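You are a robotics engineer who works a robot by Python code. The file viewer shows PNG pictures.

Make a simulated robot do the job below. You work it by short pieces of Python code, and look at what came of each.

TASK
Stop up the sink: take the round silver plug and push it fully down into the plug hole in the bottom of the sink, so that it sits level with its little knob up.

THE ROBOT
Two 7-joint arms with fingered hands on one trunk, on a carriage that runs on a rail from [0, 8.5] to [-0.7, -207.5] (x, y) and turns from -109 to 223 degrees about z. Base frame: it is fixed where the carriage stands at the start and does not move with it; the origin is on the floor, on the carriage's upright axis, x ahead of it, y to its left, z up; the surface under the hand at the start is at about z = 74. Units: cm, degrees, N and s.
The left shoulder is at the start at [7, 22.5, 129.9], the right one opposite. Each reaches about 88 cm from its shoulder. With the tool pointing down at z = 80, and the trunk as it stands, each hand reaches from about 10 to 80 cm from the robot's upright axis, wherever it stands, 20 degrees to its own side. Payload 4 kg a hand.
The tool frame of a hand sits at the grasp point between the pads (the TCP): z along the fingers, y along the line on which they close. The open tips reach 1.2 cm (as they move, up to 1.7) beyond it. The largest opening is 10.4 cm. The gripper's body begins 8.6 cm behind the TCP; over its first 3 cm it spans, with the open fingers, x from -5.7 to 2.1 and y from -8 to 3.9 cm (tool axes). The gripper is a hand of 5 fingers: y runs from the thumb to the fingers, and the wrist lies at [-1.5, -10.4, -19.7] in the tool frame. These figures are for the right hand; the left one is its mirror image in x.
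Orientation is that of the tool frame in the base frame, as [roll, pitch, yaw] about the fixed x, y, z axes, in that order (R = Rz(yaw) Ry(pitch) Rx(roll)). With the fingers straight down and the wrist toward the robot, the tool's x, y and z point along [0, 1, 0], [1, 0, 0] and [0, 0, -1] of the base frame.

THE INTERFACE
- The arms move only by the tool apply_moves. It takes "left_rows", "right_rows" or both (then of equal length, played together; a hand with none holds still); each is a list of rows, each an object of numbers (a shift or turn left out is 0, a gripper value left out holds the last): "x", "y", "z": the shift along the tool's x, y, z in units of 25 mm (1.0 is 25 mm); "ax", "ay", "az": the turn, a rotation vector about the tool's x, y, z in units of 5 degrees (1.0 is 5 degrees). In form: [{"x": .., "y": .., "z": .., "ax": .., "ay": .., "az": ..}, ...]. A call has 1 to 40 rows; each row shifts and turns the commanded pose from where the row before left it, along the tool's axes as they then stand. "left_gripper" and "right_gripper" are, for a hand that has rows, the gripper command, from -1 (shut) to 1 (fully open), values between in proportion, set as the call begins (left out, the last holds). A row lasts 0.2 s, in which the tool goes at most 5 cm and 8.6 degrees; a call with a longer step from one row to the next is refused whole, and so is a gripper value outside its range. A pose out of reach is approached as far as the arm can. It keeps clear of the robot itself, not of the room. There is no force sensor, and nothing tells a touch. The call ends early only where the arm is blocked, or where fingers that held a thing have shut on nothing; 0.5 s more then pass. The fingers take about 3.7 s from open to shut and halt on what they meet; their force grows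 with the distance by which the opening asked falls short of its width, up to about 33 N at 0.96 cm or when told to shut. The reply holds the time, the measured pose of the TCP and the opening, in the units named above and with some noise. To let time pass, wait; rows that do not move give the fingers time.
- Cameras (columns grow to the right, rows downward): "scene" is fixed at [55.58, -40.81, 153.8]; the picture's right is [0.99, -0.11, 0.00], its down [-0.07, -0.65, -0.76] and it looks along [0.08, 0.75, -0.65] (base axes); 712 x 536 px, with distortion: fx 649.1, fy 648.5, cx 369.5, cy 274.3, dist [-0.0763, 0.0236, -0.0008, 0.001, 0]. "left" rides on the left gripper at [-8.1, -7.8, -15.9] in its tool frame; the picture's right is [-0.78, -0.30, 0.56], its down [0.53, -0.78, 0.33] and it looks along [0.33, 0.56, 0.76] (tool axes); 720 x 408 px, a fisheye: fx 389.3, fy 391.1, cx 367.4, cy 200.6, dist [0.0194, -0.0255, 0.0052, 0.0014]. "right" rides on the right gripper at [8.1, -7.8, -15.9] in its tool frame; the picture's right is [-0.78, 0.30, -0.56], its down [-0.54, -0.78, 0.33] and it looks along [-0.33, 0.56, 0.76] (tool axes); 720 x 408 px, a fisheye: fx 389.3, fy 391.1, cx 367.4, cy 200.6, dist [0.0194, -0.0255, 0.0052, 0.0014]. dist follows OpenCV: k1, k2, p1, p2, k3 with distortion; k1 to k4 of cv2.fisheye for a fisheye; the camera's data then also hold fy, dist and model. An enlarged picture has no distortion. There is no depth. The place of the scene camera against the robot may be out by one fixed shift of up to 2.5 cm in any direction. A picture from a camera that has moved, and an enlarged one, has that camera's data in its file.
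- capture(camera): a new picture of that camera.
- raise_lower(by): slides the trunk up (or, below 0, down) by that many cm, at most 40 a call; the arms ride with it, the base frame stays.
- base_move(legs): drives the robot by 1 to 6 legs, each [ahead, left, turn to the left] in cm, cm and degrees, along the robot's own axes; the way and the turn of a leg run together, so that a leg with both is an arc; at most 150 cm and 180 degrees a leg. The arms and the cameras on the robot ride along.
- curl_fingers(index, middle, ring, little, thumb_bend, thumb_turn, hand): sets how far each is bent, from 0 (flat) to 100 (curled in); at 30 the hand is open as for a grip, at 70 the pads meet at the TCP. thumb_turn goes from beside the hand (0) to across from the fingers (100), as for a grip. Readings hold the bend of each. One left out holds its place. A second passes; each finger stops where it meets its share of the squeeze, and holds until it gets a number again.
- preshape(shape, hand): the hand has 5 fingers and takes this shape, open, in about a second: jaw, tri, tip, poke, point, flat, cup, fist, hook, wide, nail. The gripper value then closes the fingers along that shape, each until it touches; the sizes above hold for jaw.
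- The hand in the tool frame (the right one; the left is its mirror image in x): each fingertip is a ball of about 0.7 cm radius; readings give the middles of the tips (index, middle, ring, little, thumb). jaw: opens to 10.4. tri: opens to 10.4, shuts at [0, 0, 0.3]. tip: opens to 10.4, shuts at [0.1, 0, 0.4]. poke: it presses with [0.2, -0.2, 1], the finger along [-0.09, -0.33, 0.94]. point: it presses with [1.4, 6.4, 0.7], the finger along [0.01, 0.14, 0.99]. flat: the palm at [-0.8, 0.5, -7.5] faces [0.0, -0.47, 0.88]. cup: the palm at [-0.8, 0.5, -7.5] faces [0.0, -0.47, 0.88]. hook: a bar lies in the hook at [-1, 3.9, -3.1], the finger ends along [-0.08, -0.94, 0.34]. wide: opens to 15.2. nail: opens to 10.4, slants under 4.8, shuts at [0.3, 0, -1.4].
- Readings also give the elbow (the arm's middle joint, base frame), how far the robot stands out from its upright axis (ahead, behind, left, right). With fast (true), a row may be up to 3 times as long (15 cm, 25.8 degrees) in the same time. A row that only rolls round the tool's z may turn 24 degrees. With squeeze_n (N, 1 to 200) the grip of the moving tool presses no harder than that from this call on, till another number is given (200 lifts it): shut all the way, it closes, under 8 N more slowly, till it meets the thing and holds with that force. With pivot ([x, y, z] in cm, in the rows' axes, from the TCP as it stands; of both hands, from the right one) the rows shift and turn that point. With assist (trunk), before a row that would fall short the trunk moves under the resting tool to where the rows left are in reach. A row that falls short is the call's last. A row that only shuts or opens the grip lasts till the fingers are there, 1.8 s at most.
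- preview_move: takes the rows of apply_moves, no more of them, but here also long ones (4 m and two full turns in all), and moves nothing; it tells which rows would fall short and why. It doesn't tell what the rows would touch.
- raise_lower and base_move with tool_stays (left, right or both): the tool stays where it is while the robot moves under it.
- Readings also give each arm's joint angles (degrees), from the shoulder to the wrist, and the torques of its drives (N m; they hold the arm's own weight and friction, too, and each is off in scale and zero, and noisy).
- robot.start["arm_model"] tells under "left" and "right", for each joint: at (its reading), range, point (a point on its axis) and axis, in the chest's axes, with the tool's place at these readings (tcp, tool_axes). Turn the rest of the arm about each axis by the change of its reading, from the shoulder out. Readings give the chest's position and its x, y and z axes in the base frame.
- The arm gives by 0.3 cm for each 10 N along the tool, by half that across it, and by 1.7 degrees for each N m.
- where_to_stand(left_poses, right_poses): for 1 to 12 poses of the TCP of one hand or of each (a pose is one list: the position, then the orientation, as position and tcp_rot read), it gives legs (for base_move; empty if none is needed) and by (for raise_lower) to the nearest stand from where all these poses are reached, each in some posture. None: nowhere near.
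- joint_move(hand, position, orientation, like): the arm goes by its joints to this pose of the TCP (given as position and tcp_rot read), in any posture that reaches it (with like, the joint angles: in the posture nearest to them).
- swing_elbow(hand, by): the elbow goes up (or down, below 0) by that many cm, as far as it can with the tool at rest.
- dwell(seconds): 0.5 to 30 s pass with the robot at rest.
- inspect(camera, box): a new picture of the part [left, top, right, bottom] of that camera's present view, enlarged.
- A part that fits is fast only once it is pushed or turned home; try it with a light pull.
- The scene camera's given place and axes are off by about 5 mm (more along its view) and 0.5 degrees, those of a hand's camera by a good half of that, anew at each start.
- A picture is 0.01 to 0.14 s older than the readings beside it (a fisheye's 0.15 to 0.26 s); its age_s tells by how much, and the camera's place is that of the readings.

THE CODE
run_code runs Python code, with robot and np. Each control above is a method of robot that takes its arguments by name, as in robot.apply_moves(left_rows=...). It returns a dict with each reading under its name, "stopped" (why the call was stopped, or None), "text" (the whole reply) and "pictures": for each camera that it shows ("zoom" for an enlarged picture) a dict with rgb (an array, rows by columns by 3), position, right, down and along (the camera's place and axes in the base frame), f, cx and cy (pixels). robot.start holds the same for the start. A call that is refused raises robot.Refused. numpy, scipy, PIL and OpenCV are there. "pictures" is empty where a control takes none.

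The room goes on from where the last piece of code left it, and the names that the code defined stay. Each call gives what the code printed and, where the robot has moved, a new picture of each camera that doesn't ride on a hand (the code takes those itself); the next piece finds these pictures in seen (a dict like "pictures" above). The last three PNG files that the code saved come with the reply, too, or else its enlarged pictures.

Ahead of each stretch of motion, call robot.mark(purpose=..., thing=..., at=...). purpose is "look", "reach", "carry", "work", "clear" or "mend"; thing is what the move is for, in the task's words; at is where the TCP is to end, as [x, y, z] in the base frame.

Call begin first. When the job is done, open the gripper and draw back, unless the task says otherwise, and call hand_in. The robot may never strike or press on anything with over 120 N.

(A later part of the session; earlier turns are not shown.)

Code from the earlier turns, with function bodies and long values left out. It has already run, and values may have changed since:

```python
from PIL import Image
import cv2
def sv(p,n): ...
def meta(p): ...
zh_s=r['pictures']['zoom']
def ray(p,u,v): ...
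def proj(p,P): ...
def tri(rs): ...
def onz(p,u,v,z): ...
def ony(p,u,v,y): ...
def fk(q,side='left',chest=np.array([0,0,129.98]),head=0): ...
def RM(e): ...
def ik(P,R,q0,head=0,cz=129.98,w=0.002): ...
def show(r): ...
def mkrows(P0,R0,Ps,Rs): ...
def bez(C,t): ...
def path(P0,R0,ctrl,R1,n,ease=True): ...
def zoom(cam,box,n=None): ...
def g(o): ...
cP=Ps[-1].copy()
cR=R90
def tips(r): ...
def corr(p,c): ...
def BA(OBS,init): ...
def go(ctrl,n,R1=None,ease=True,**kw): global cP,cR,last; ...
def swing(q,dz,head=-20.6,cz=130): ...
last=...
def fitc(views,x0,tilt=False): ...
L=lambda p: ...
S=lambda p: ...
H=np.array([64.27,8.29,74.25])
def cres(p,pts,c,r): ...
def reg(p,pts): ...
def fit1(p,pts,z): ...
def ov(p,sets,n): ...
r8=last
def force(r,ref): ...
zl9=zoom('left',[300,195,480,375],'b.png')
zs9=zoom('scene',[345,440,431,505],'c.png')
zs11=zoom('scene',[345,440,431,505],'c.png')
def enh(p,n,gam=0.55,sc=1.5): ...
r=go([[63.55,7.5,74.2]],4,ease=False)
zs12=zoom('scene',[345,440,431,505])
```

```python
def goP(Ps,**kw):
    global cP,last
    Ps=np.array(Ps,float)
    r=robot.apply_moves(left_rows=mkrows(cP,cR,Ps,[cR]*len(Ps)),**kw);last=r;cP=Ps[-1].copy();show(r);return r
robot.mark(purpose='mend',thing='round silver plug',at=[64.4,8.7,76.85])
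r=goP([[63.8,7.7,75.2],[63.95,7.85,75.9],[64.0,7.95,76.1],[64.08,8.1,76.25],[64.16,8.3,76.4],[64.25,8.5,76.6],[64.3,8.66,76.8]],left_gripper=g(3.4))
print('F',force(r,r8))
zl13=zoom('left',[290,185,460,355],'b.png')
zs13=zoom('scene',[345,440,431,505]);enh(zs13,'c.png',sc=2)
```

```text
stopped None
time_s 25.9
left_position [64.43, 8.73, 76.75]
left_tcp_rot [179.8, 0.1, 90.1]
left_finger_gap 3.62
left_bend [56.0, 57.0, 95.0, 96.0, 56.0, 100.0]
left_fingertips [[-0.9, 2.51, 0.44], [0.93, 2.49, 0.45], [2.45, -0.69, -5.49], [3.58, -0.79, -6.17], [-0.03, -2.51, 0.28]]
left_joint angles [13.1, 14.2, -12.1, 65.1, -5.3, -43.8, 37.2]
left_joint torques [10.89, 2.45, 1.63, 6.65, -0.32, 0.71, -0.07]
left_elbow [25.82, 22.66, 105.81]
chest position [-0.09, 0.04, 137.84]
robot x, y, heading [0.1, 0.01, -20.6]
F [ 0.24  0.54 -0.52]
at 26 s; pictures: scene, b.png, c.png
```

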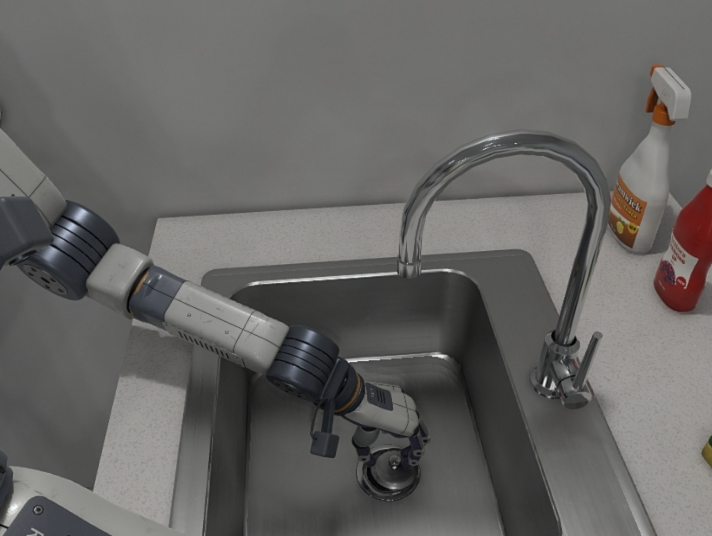

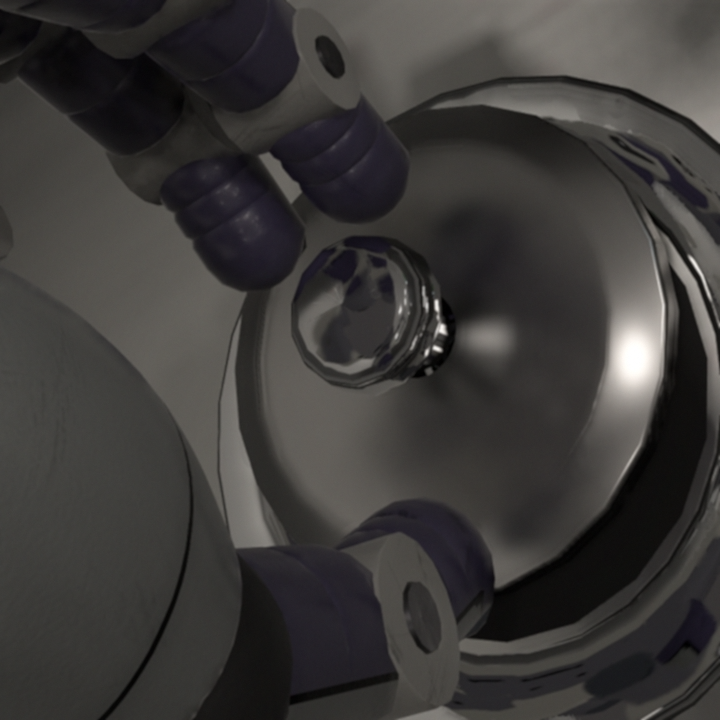

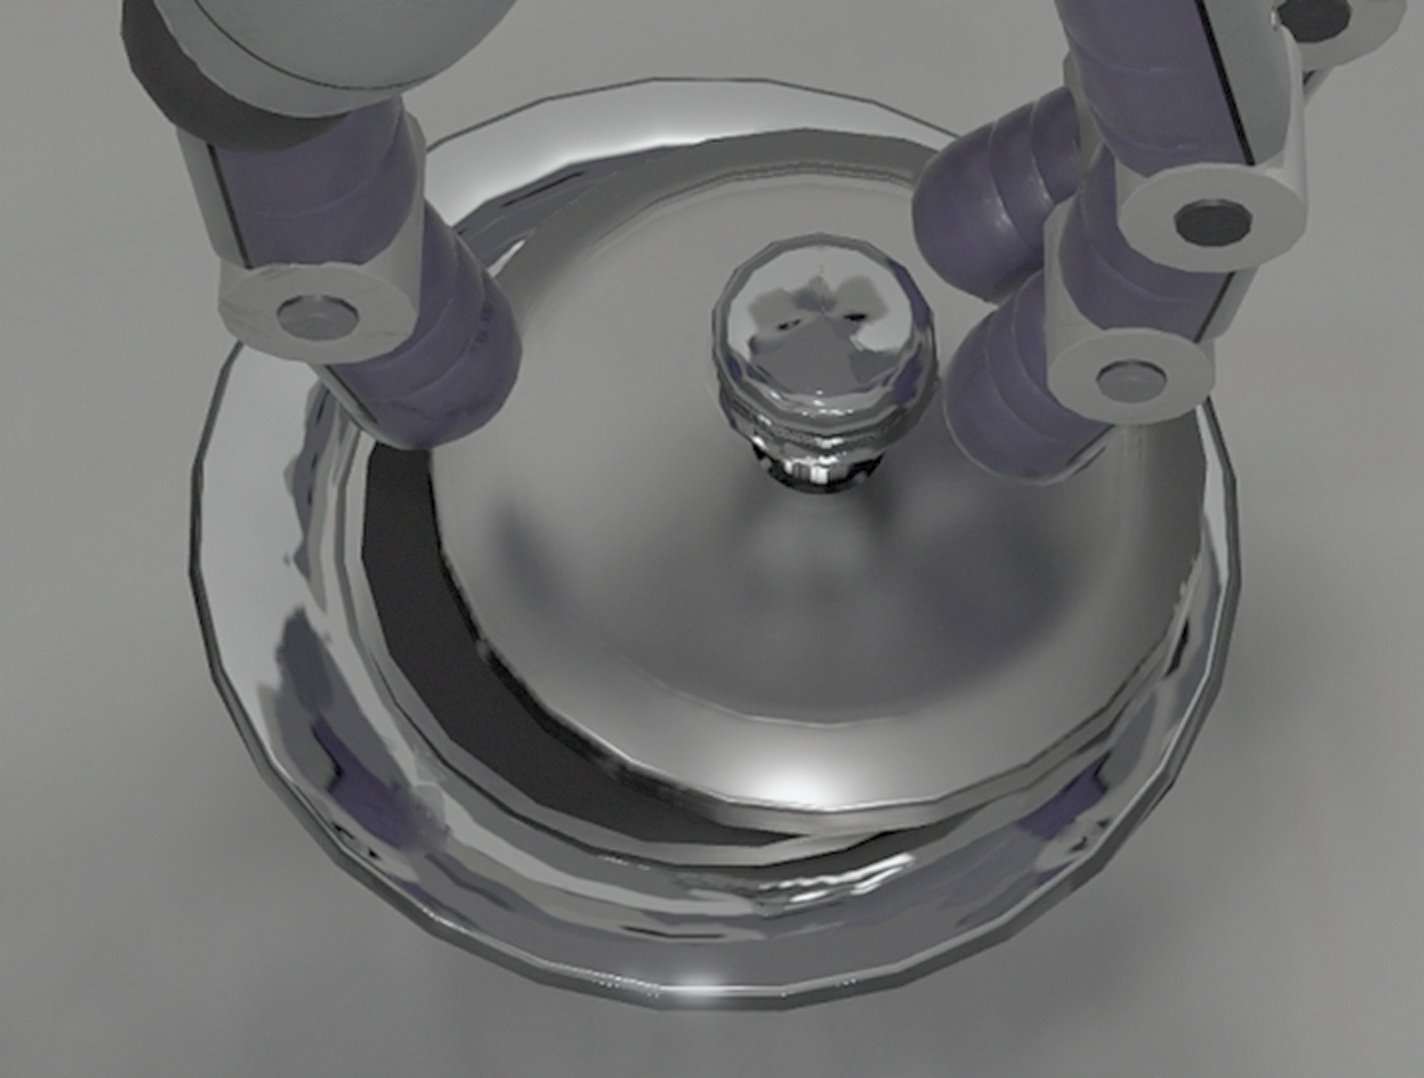

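```python
zl13b=zoom('left',[300,195,480,375]);enh(zl13b,'a.png',sc=2);enh(zl9,'b.png',sc=2)
z=zoom('scene',[385,455,430,498]);enh(z,'c.png',sc=1.5)
```

```text
at 26 s; pictures: a.png, b.png, c.png
```

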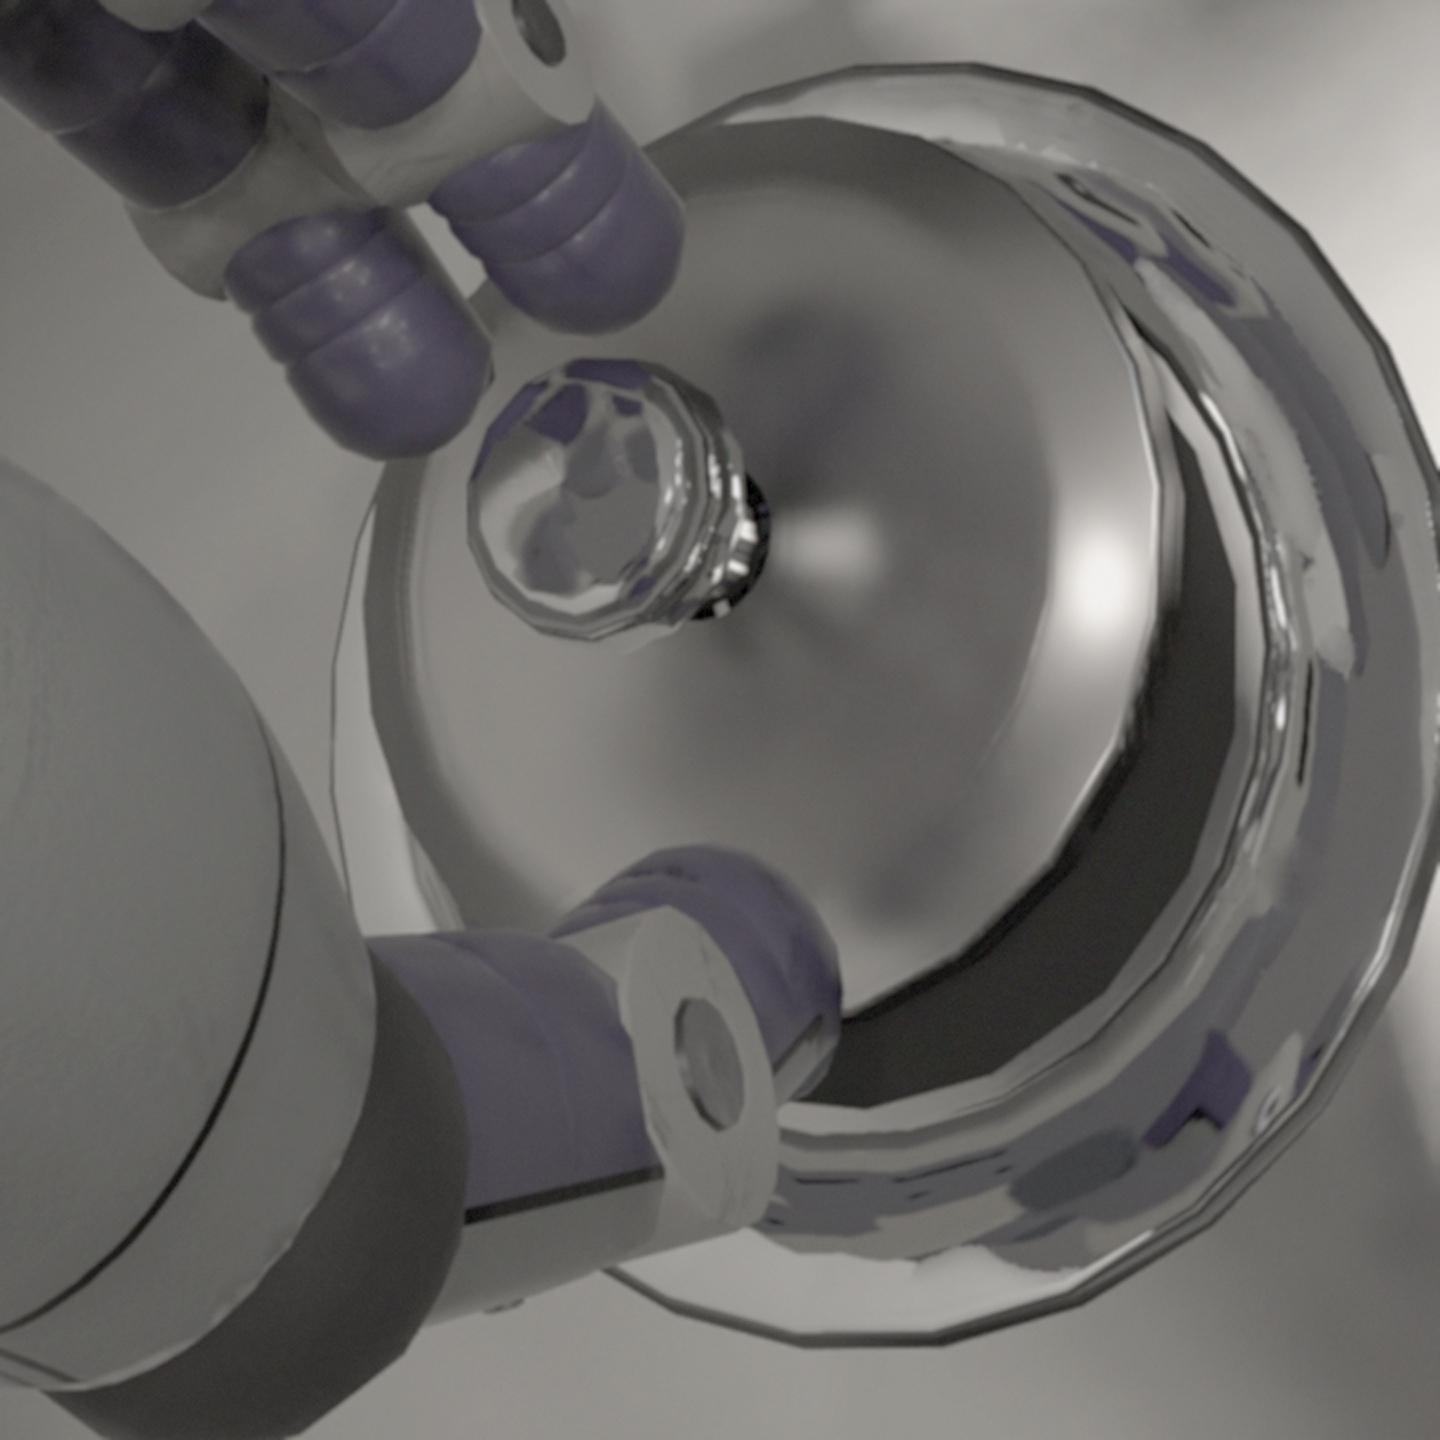

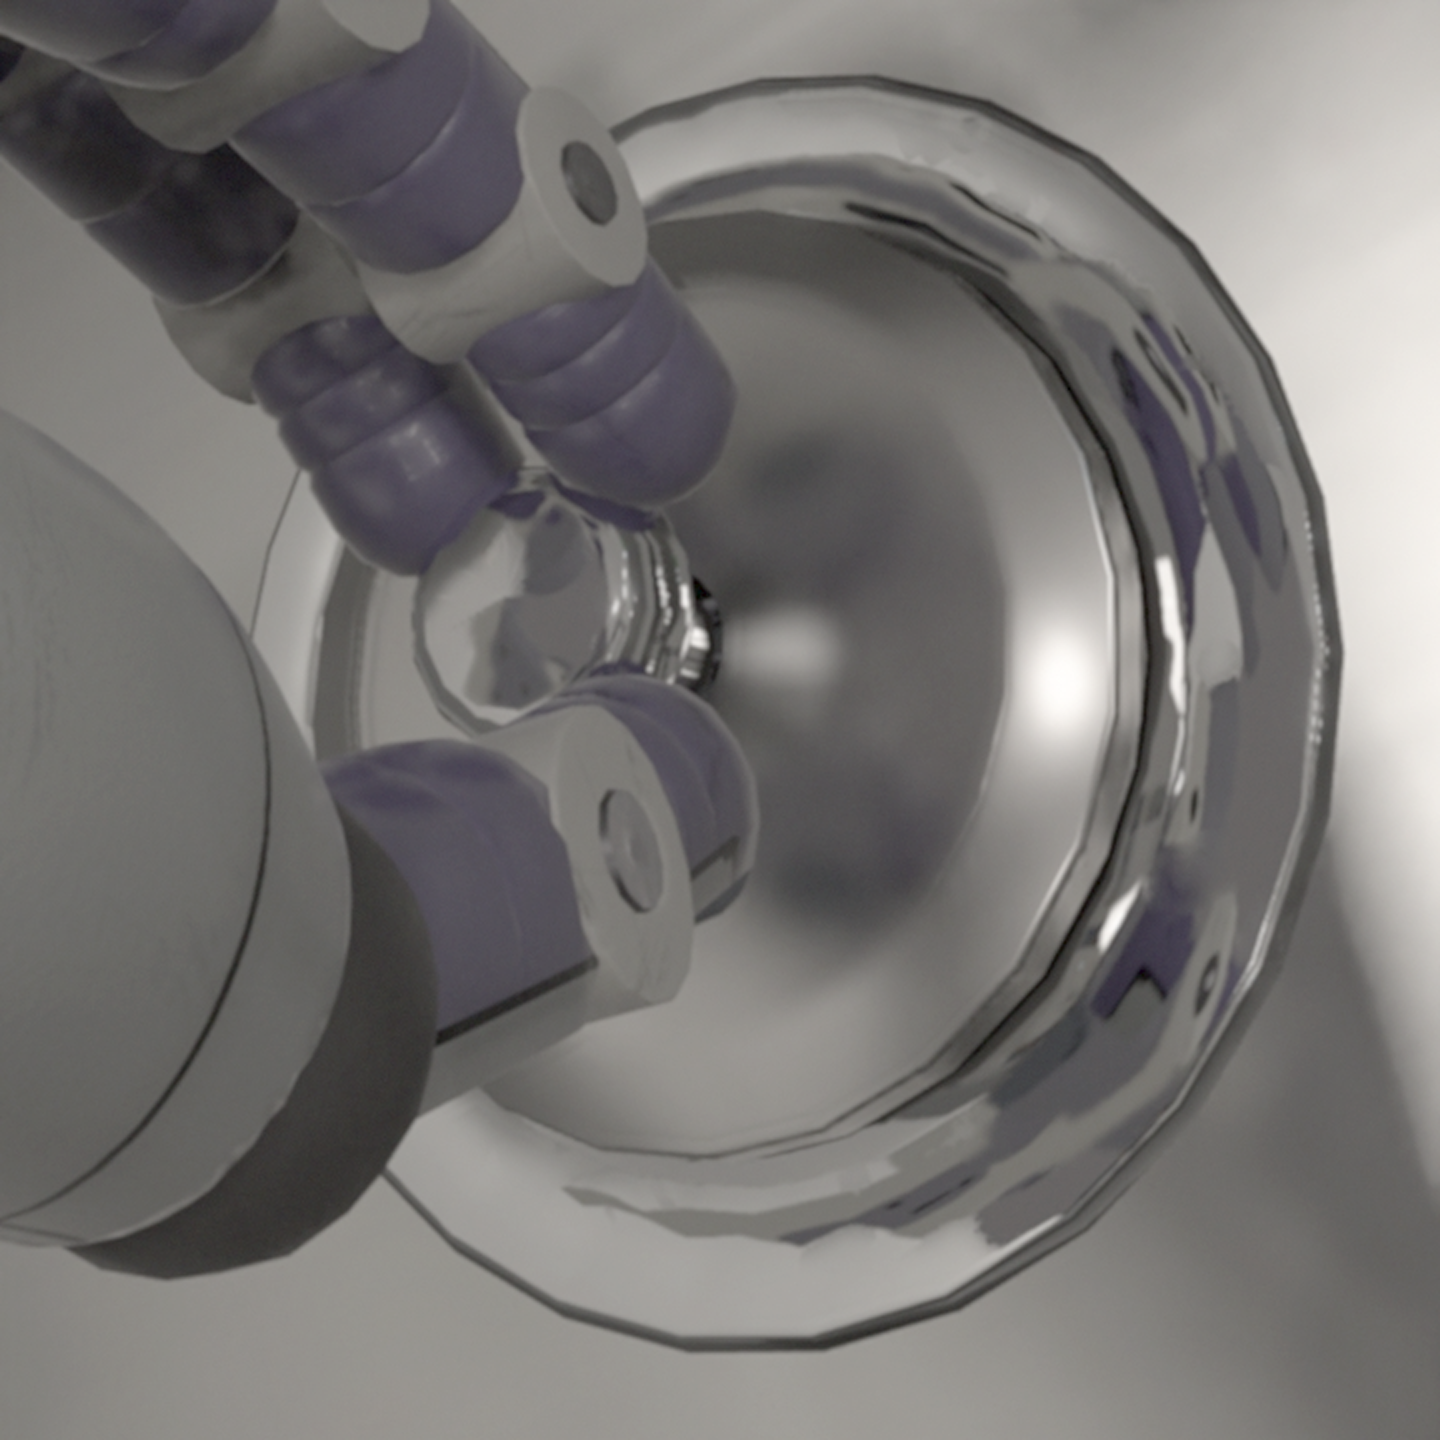

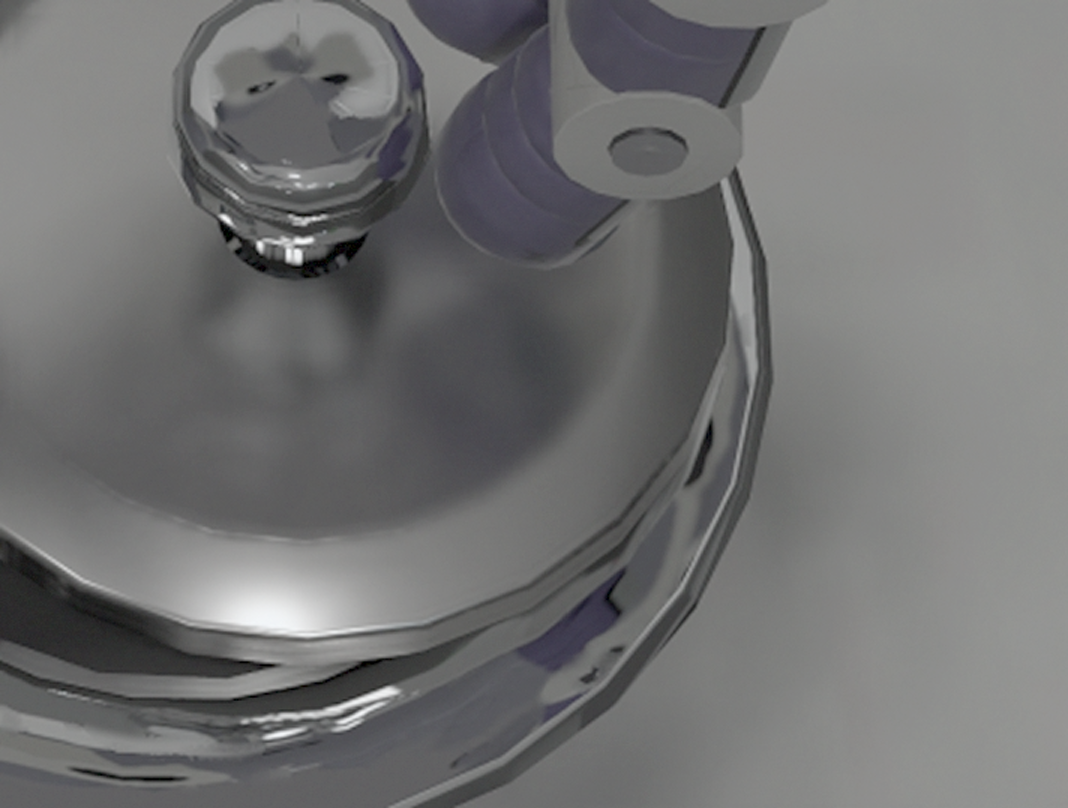

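```python
h=lambda L_:[((u+.5)/2-.5,(v+.5)/2-.5) for u,v in L_]
oL13=h([(745,97),(858,65),(975,63),(1092,88),(1205,143),(1305,228),(1385,342),(1440,858),(1392,1000),(1215,1228),(1083,1304),(943,1346),(803,1347),(672,1314),(347,893),(330,787),(333,665),(357,550)])
pL13=h([(720,126),(822,116),(918,136),(1008,184),(1085,265),(1135,368),(1158,490),(1152,625),(1118,750),(1055,860),(965,952),(860,1012),(408,825),(372,712),(363,598),(378,485)])
oL9=h([(650,106),(762,77),(878,76),(990,102),(1098,157),(1195,243),(1272,357),(1323,498),(1343,655),(1331,812),(1286,962),(1090,1230),(963,1308),(825,1350),(688,1351),(560,1316),(455,1250),(268,555),(299,470)])
pL9=h([(655,222),(760,211),(862,228),(955,277),(1032,355),(1085,458),(1112,575),(1113,710),(1083,845),(1020,970),(930,1065),(822,1130),(705,1156),(598,1148),(505,1105),(315,700),(327,590)])
pS9=h([(330,520),(343,595),(385,680),(455,755),(545,806),(650,835),(760,838),(868,815),(965,768),(1045,697),(1092,610),(1107,520),(1098,440),(338,425)])
pS13=h([(805,128),(905,137),(700,143),(600,180),(525,235),(431,470),(443,560),(487,650),(555,722),(648,776),(755,804),(865,806),(970,783),(1068,735),(1143,663),(1192,575),(1205,480),(1195,410)])
for nm,p,o,pl_,s_,ps_,kl,ks in (('9',zl9,oL9,pL9,zs9,pS9,(518,607),(722,337)),('13',zl13b,oL13,pL13,zs13,pS13,(576,496),(822,313))):
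    ql=reg(L(p),o);qs=S(s_)
    print(nm,'plug',fitc([(ql,pl_),(qs,ps_)],[64,8.2,75,3.3]),fitc([(ql,pl_),(qs,ps_)],[64,8.2,75,3.3],True))
    print('knob',tri([ray(ql,*h([kl])[0]),ray(qs,*h([ks])[0])]))
    for z in (74.6,74.8,75.0): print('  ',z,fit1(ql,pl_,z),fit1(qs,ps_,z))
```

```text
shift [ 0.26  0.12 -0.02] rms 0.009180209046147825
9 plug (array([64.3 ,  8.41, 74.67,  3.36]), 0.033) (array([64.31,  8.42, 74.64,  3.36, -0.69,  0.12]), 0.032)
knob (array([64.29,  8.47, 76.78]), [0.04811370296837128, 0.048113702968368345])
   74.6 (array([64.35,  8.45,  3.37]), 0.015) (array([64.28,  8.44,  3.38]), 0.025)
   74.8 (array([64.26,  8.36,  3.33]), 0.015) (array([64.26,  8.31,  3.37]), 0.025)
   75.0 (array([64.17,  8.26,  3.29]), 0.015) (array([64.24,  8.19,  3.37]), 0.025)
shift [0.17 0.23 0.07] rms 0.011126049856123891
13 plug (array([65.17,  8.56, 74.71,  3.36]), 0.023) (array([65.17,  8.57, 74.7 ,  3.37, -0.04,  0.41]), 0.023)
knob (array([65.17,  8.62, 76.78]), [0.05292031404094614, 0.05292031404093185])
   74.6 (array([65.23,  8.6 ,  3.37]), 0.014) (array([65.17,  8.64,  3.38]), 0.022)
   74.8 (array([65.14,  8.51,  3.33]), 0.014) (array([65.15,  8.51,  3.37]), 0.022)
   75.0 (array([65.04,  8.43,  3.3 ]), 0.014) (array([65.13,  8.39,  3.36]), 0.022)
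at 26 s; pictures: none, as the robot has not moved
```

```python
robot.mark(purpose='mend',thing='round silver plug',at=[65.05,8.45,76.8])
r=go([[64.95,8.39,76.8]],2,ease=False)
r=robot.apply_moves(left_rows=[{}],left_gripper=-1,squeeze_n=15); show(r); last=r
zl14=zoom('left',[300,195,490,385]);enh(zl14,'a.png',sc=2)
zs14=zoom('scene',[345,440,431,505]);enh(zs14,'c.png',sc=2)
```

```text
stopped None
time_s 26.7
left_position [65.14, 8.27, 76.75]
left_tcp_rot [179.9, 0.1, 90.1]
left_finger_gap 3.62
left_bend [56.0, 57.0, 95.0, 96.0, 56.0, 100.0]
left_fingertips [[-0.9, 2.51, 0.44], [0.93, 2.49, 0.45], [2.45, -0.69, -5.49], [3.58, -0.79, -6.17], [-0.03, -2.51, 0.28]]
left_joint angles [14.5, 13.9, -12.3, 63.2, -5.2, -43.3, 37.0]
left_joint torques [11.41, 2.74, 1.49, 6.69, -0.15, 0.74, -0.19]
left_elbow [26.65, 22.21, 106.16]
chest position [-0.1, 0.02, 137.84]
robot x, y, heading [0.1, 0.01, -20.6]
stopped None
time_s 28.4
left_position [65.12, 8.29, 76.75]
left_tcp_rot [179.8, 0.0, 90.1]
left_finger_gap 1.12
left_bend [70.0, 66.0, 98.0, 100.0, 63.0, 100.0]
left_fingertips [[-0.88, 0.81, 0.44], [0.9, 1.25, 0.34], [2.47, -0.67, -5.96], [3.61, -0.78, -6.61], [-0.07, -1.62, 0.31]]
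left_joint angles [14.5, 13.9, -12.3, 63.2, -5.2, -43.3, 37.0]
left_joint torques [10.56, 3.09, 1.89, 6.96, -0.24, 0.71, -0.12]
left_elbow [26.65, 22.21, 106.16]
chest position [-0.12, 0.04, 137.84]
robot x, y, heading [0.1, 0.01, -20.6]
at 28 s; pictures: scene, a.png, c.png
```

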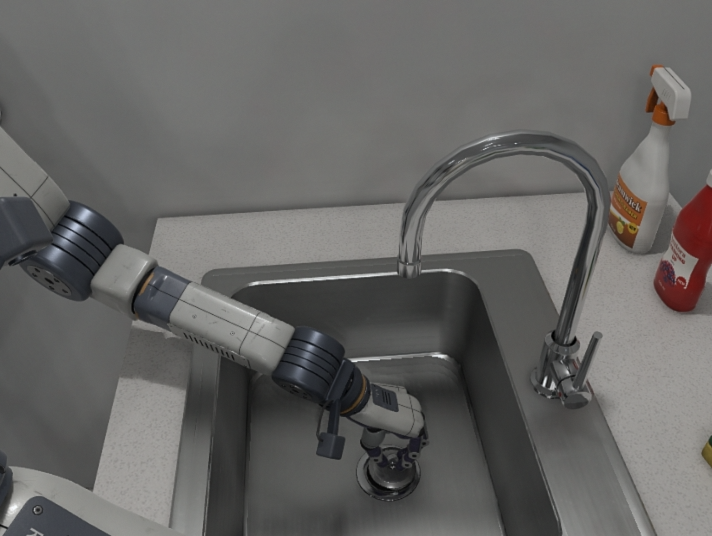

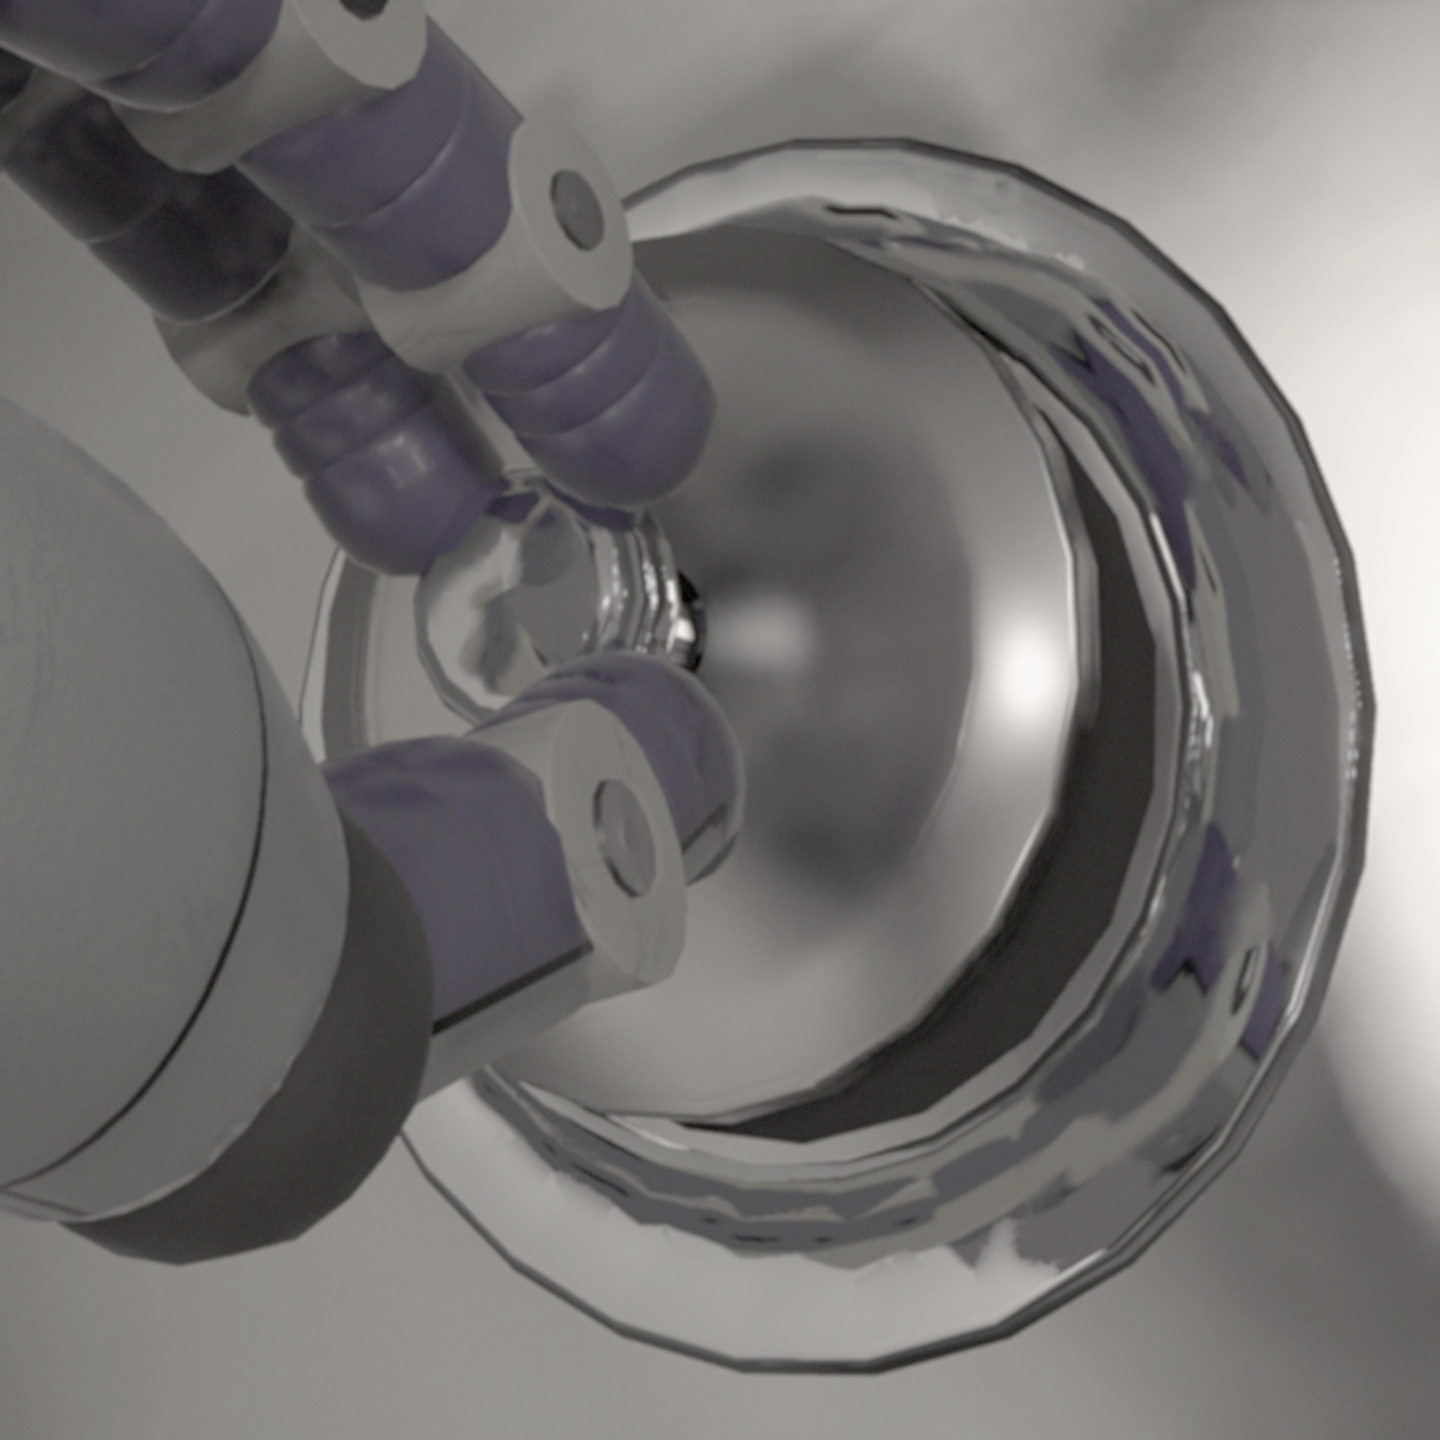

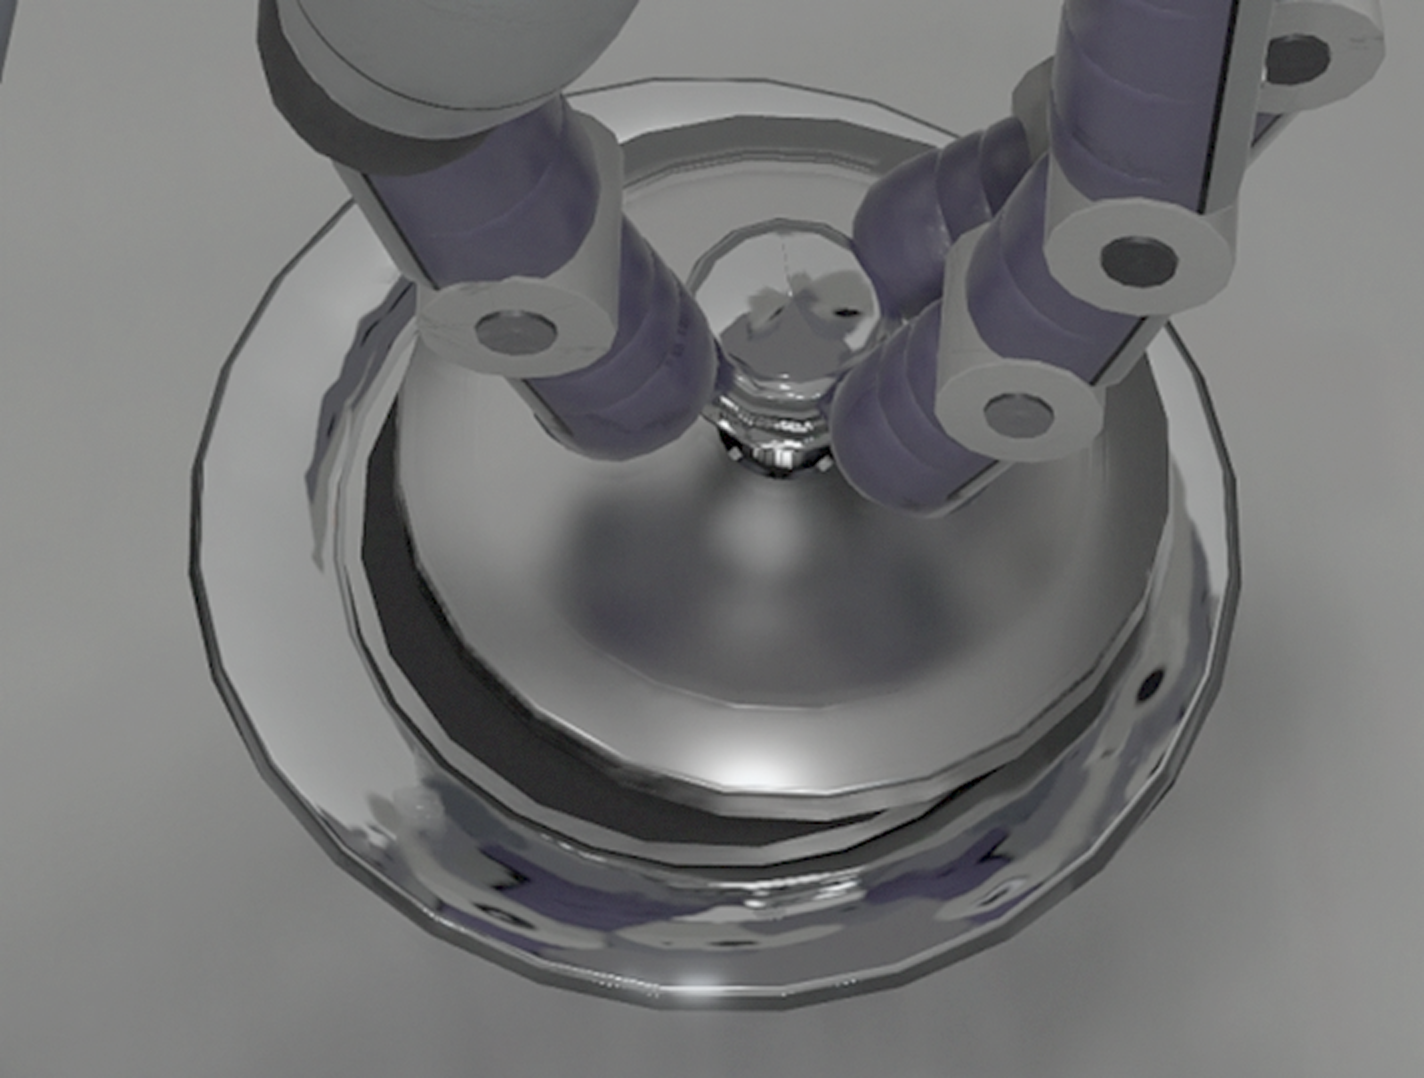

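```python
oL14=h([(690,170),(797,139),(908,138),(1020,163),(1128,218),(1222,302),(1300,415),(1352,555),(1376,708),(1363,863),(1318,1010),(1128,1265),(1005,1337),(875,1374),(742,1371),(618,1335),(512,1268),(315,620),(335,552)])
pL14=h([(635,243),(728,226),(823,238),(908,277),(985,345),(1038,440),(1070,555),(1077,680),(1050,808),(995,925),(912,1022),(812,1088),(700,1115),(598,1110),(322,700),(328,610)])
pS14=h([(640,138),(735,116),(840,119),(935,146),(1168,430),(1167,520),(1138,610),(1080,690),(990,752),(885,788),(778,796),(668,780),(565,735),(478,665),(420,575),(398,480),(402,395)])
ql=reg(L(zl14),oL14);qs=S(zs14)
x,_=fitc([(ql,pL14),(qs,pS14)],[64,8.2,75,3.3]);print(x,_,fitc([(ql,pL14),(qs,pS14)],[64,8.2,75,3.3],True))
d=np.r_[H[:2]-x[:2],0];print(d)
if np.linalg.norm(d)<1:
    robot.mark(purpose='mend',thing='round silver plug',at=list(map(float,cP+d+[0.12,0,-0.1])))
    r=goP([cP+0.2*d+[0,0,0.2],cP+0.75*d+[0,0,0.25],cP+d+[0,0,0.15],cP+d+[0,0,-0.02]]); r15=r
    print('F',force(r,r8))
zl15=zoom('left',[300,195,480,375]);enh(zl15,'a.png',sc=2)
zs15=zoom('scene',[345,440,431,505]);enh(zs15,'c.png',sc=2)
```

```text
shift [ 0.09  0.26 -0.03] rms 0.011073751093795003
[64.93  8.76 74.65  3.37] 0.025 (array([64.92,  8.75, 74.67,  3.37,  0.64, -0.17]), 0.024)
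[-0.66 -0.47  0.  ]
stopped None
time_s 29.6
left_position [64.39, 7.9, 76.82]
left_tcp_rot [179.8, 0.1, 90.1]
left_finger_gap 1.11
left_bend [70.0, 66.0, 100.0, 100.0, 63.0, 100.0]
left_fingertips [[-0.88, 0.81, 0.44], [0.9, 1.25, 0.34], [2.51, -0.5, -6.5], [3.67, -0.61, -7.04], [-0.07, -1.62, 0.31]]
left_joint angles [13.5, 13.4, -12.3, 64.6, -6.2, -43.9, 37.6]
left_joint torques [11.35, 2.38, 1.67, 6.63, -0.29, 0.76, -0.08]
left_elbow [26.12, 22.25, 106.05]
chest position [-0.1, 0.04, 137.84]
robot x, y, heading [0.1, 0.01, -20.6]
F [ 0.6   0.37 -0.71]
at 30 s; pictures: scene, a.png, c.png
```

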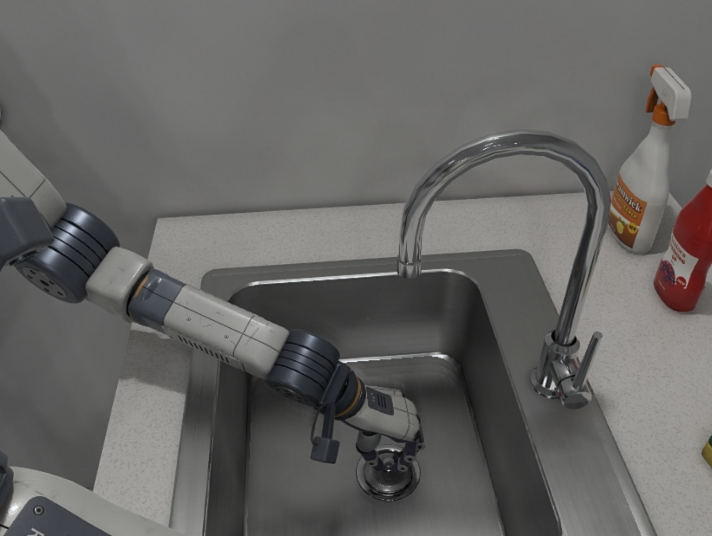

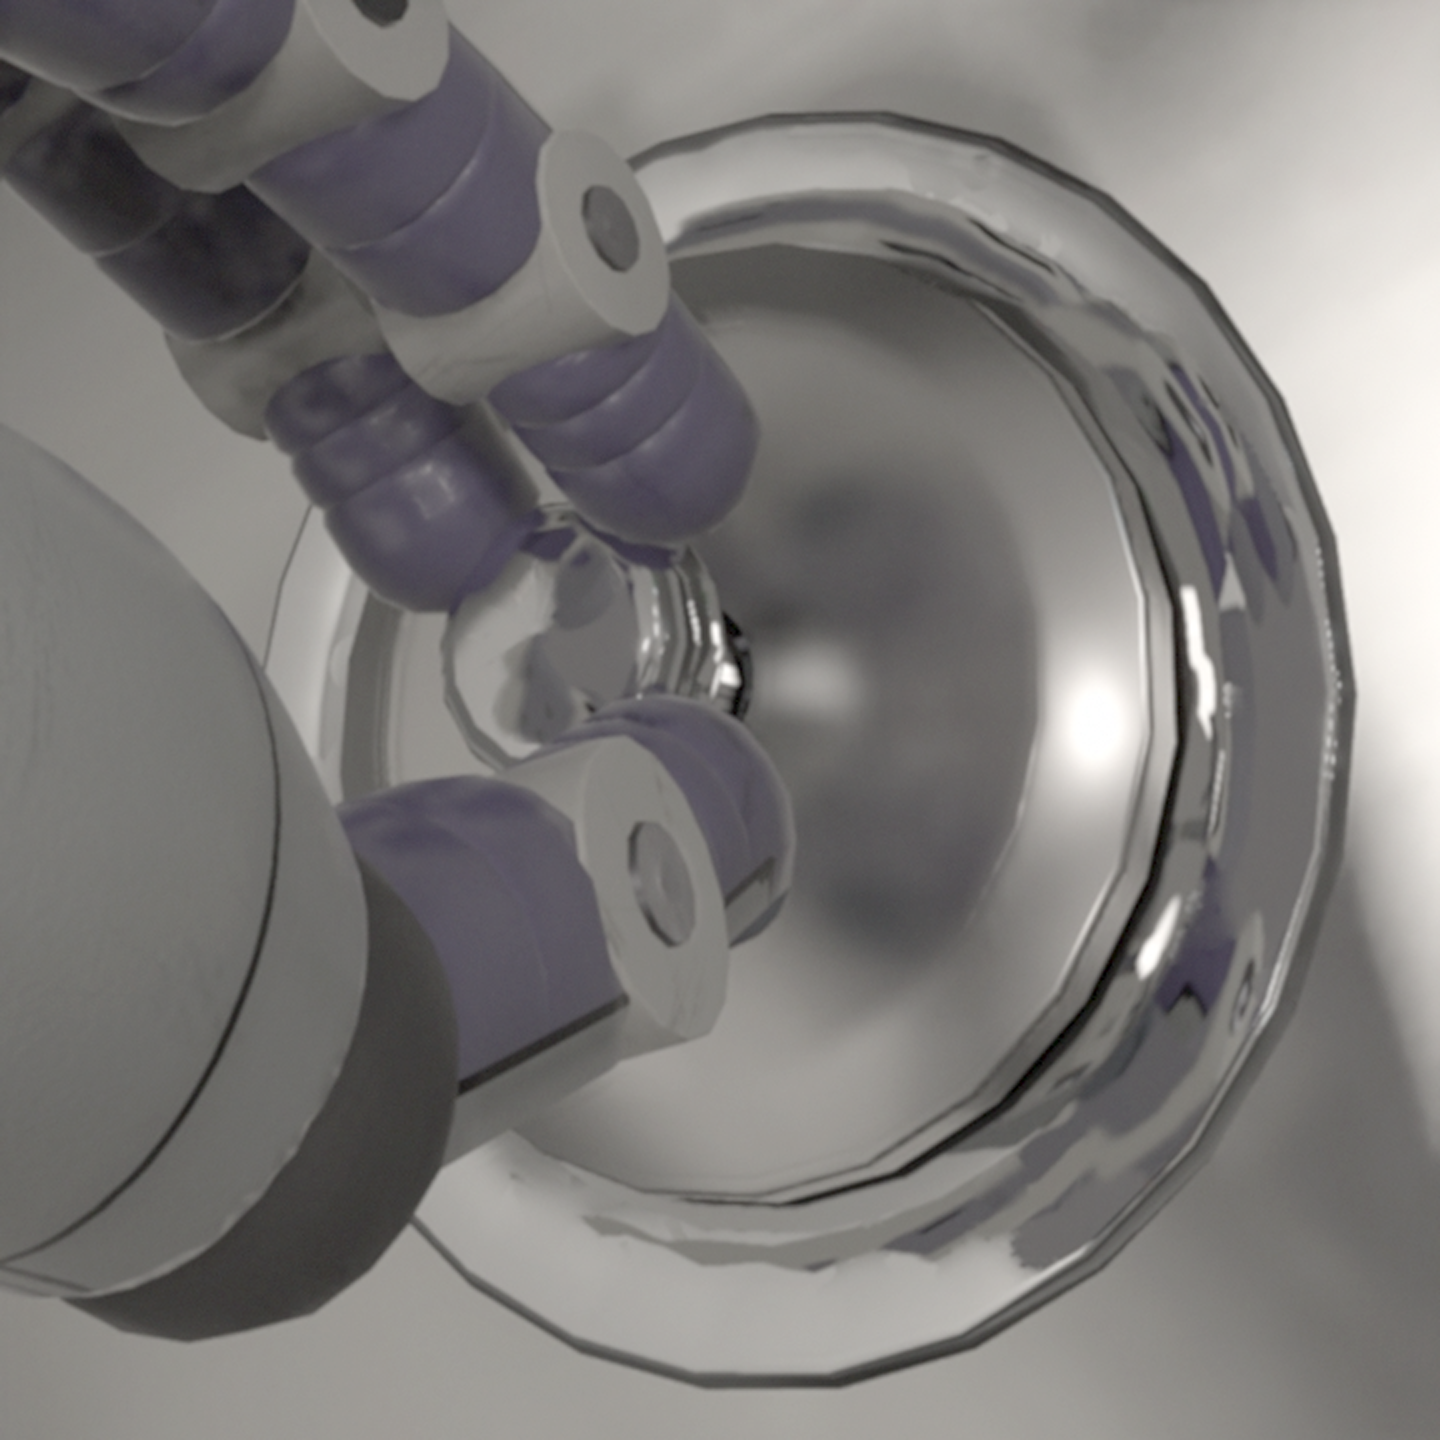

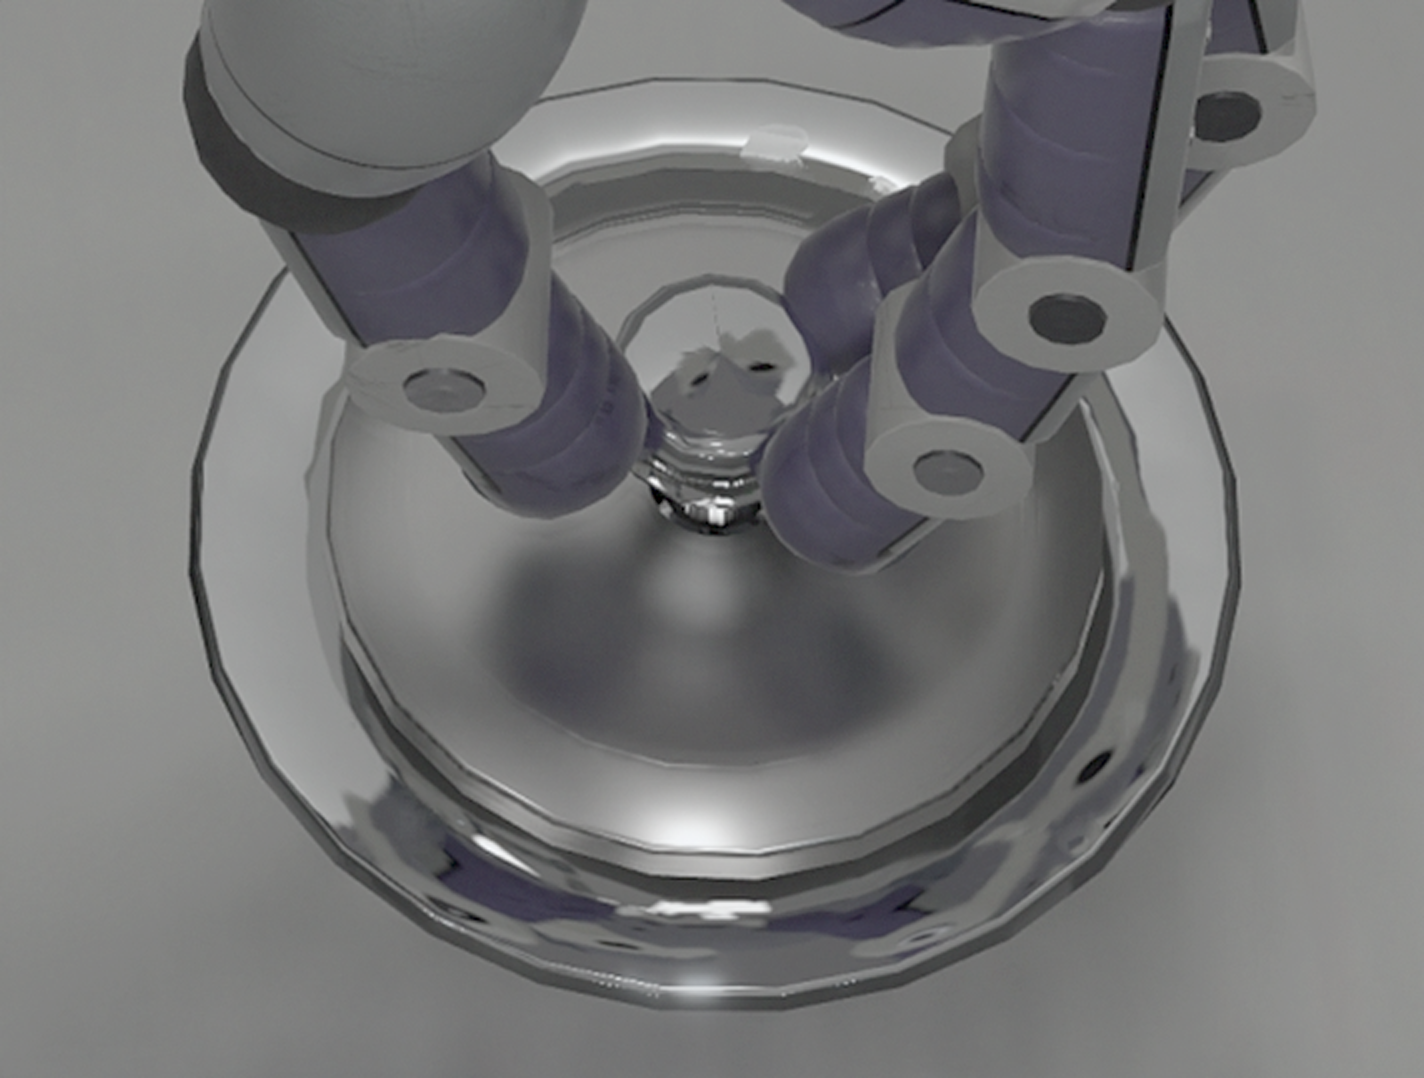

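```python
P15=cP.copy()
robot.mark(purpose='work',thing='round silver plug',at=[64.4,7.9,76.5])
r=go([P15+[-0.05,0,-0.65]],4,ease=False); r16=r
print('F',force(r,r15))
zl16=zoom('left',[300,195,480,375]);enh(zl16,'a.png',sc=1)
zs16=zoom('scene',[345,440,431,505]);enh(zs16,'c.png',sc=2)
```

```text
stopped None
time_s 30.8
left_position [64.5, 7.83, 76.54]
left_tcp_rot [179.6, 0.0, 90.2]
left_finger_gap 1.22
left_bend [70.0, 67.0, 100.0, 100.0, 62.0, 100.0]
left_fingertips [[-0.9, 0.69, 0.29], [0.93, 1.23, 0.3], [2.5, -0.35, -6.64], [3.67, -0.61, -7.04], [-0.02, -1.6, 0.1]]
left_joint angles [13.8, 13.2, -12.2, 63.7, -6.7, -43.0, 37.9]
left_joint torques [6.82, 1.79, 0.46, 3.92, 0.08, -0.11, -0.15]
left_elbow [26.28, 21.91, 106.05]
chest position [-0.36, -0.02, 137.94]
robot x, y, heading [0.1, 0.01, -20.6]
F [-2.35 -0.01 -5.85]
at 31 s; pictures: scene, a.png, c.png
```

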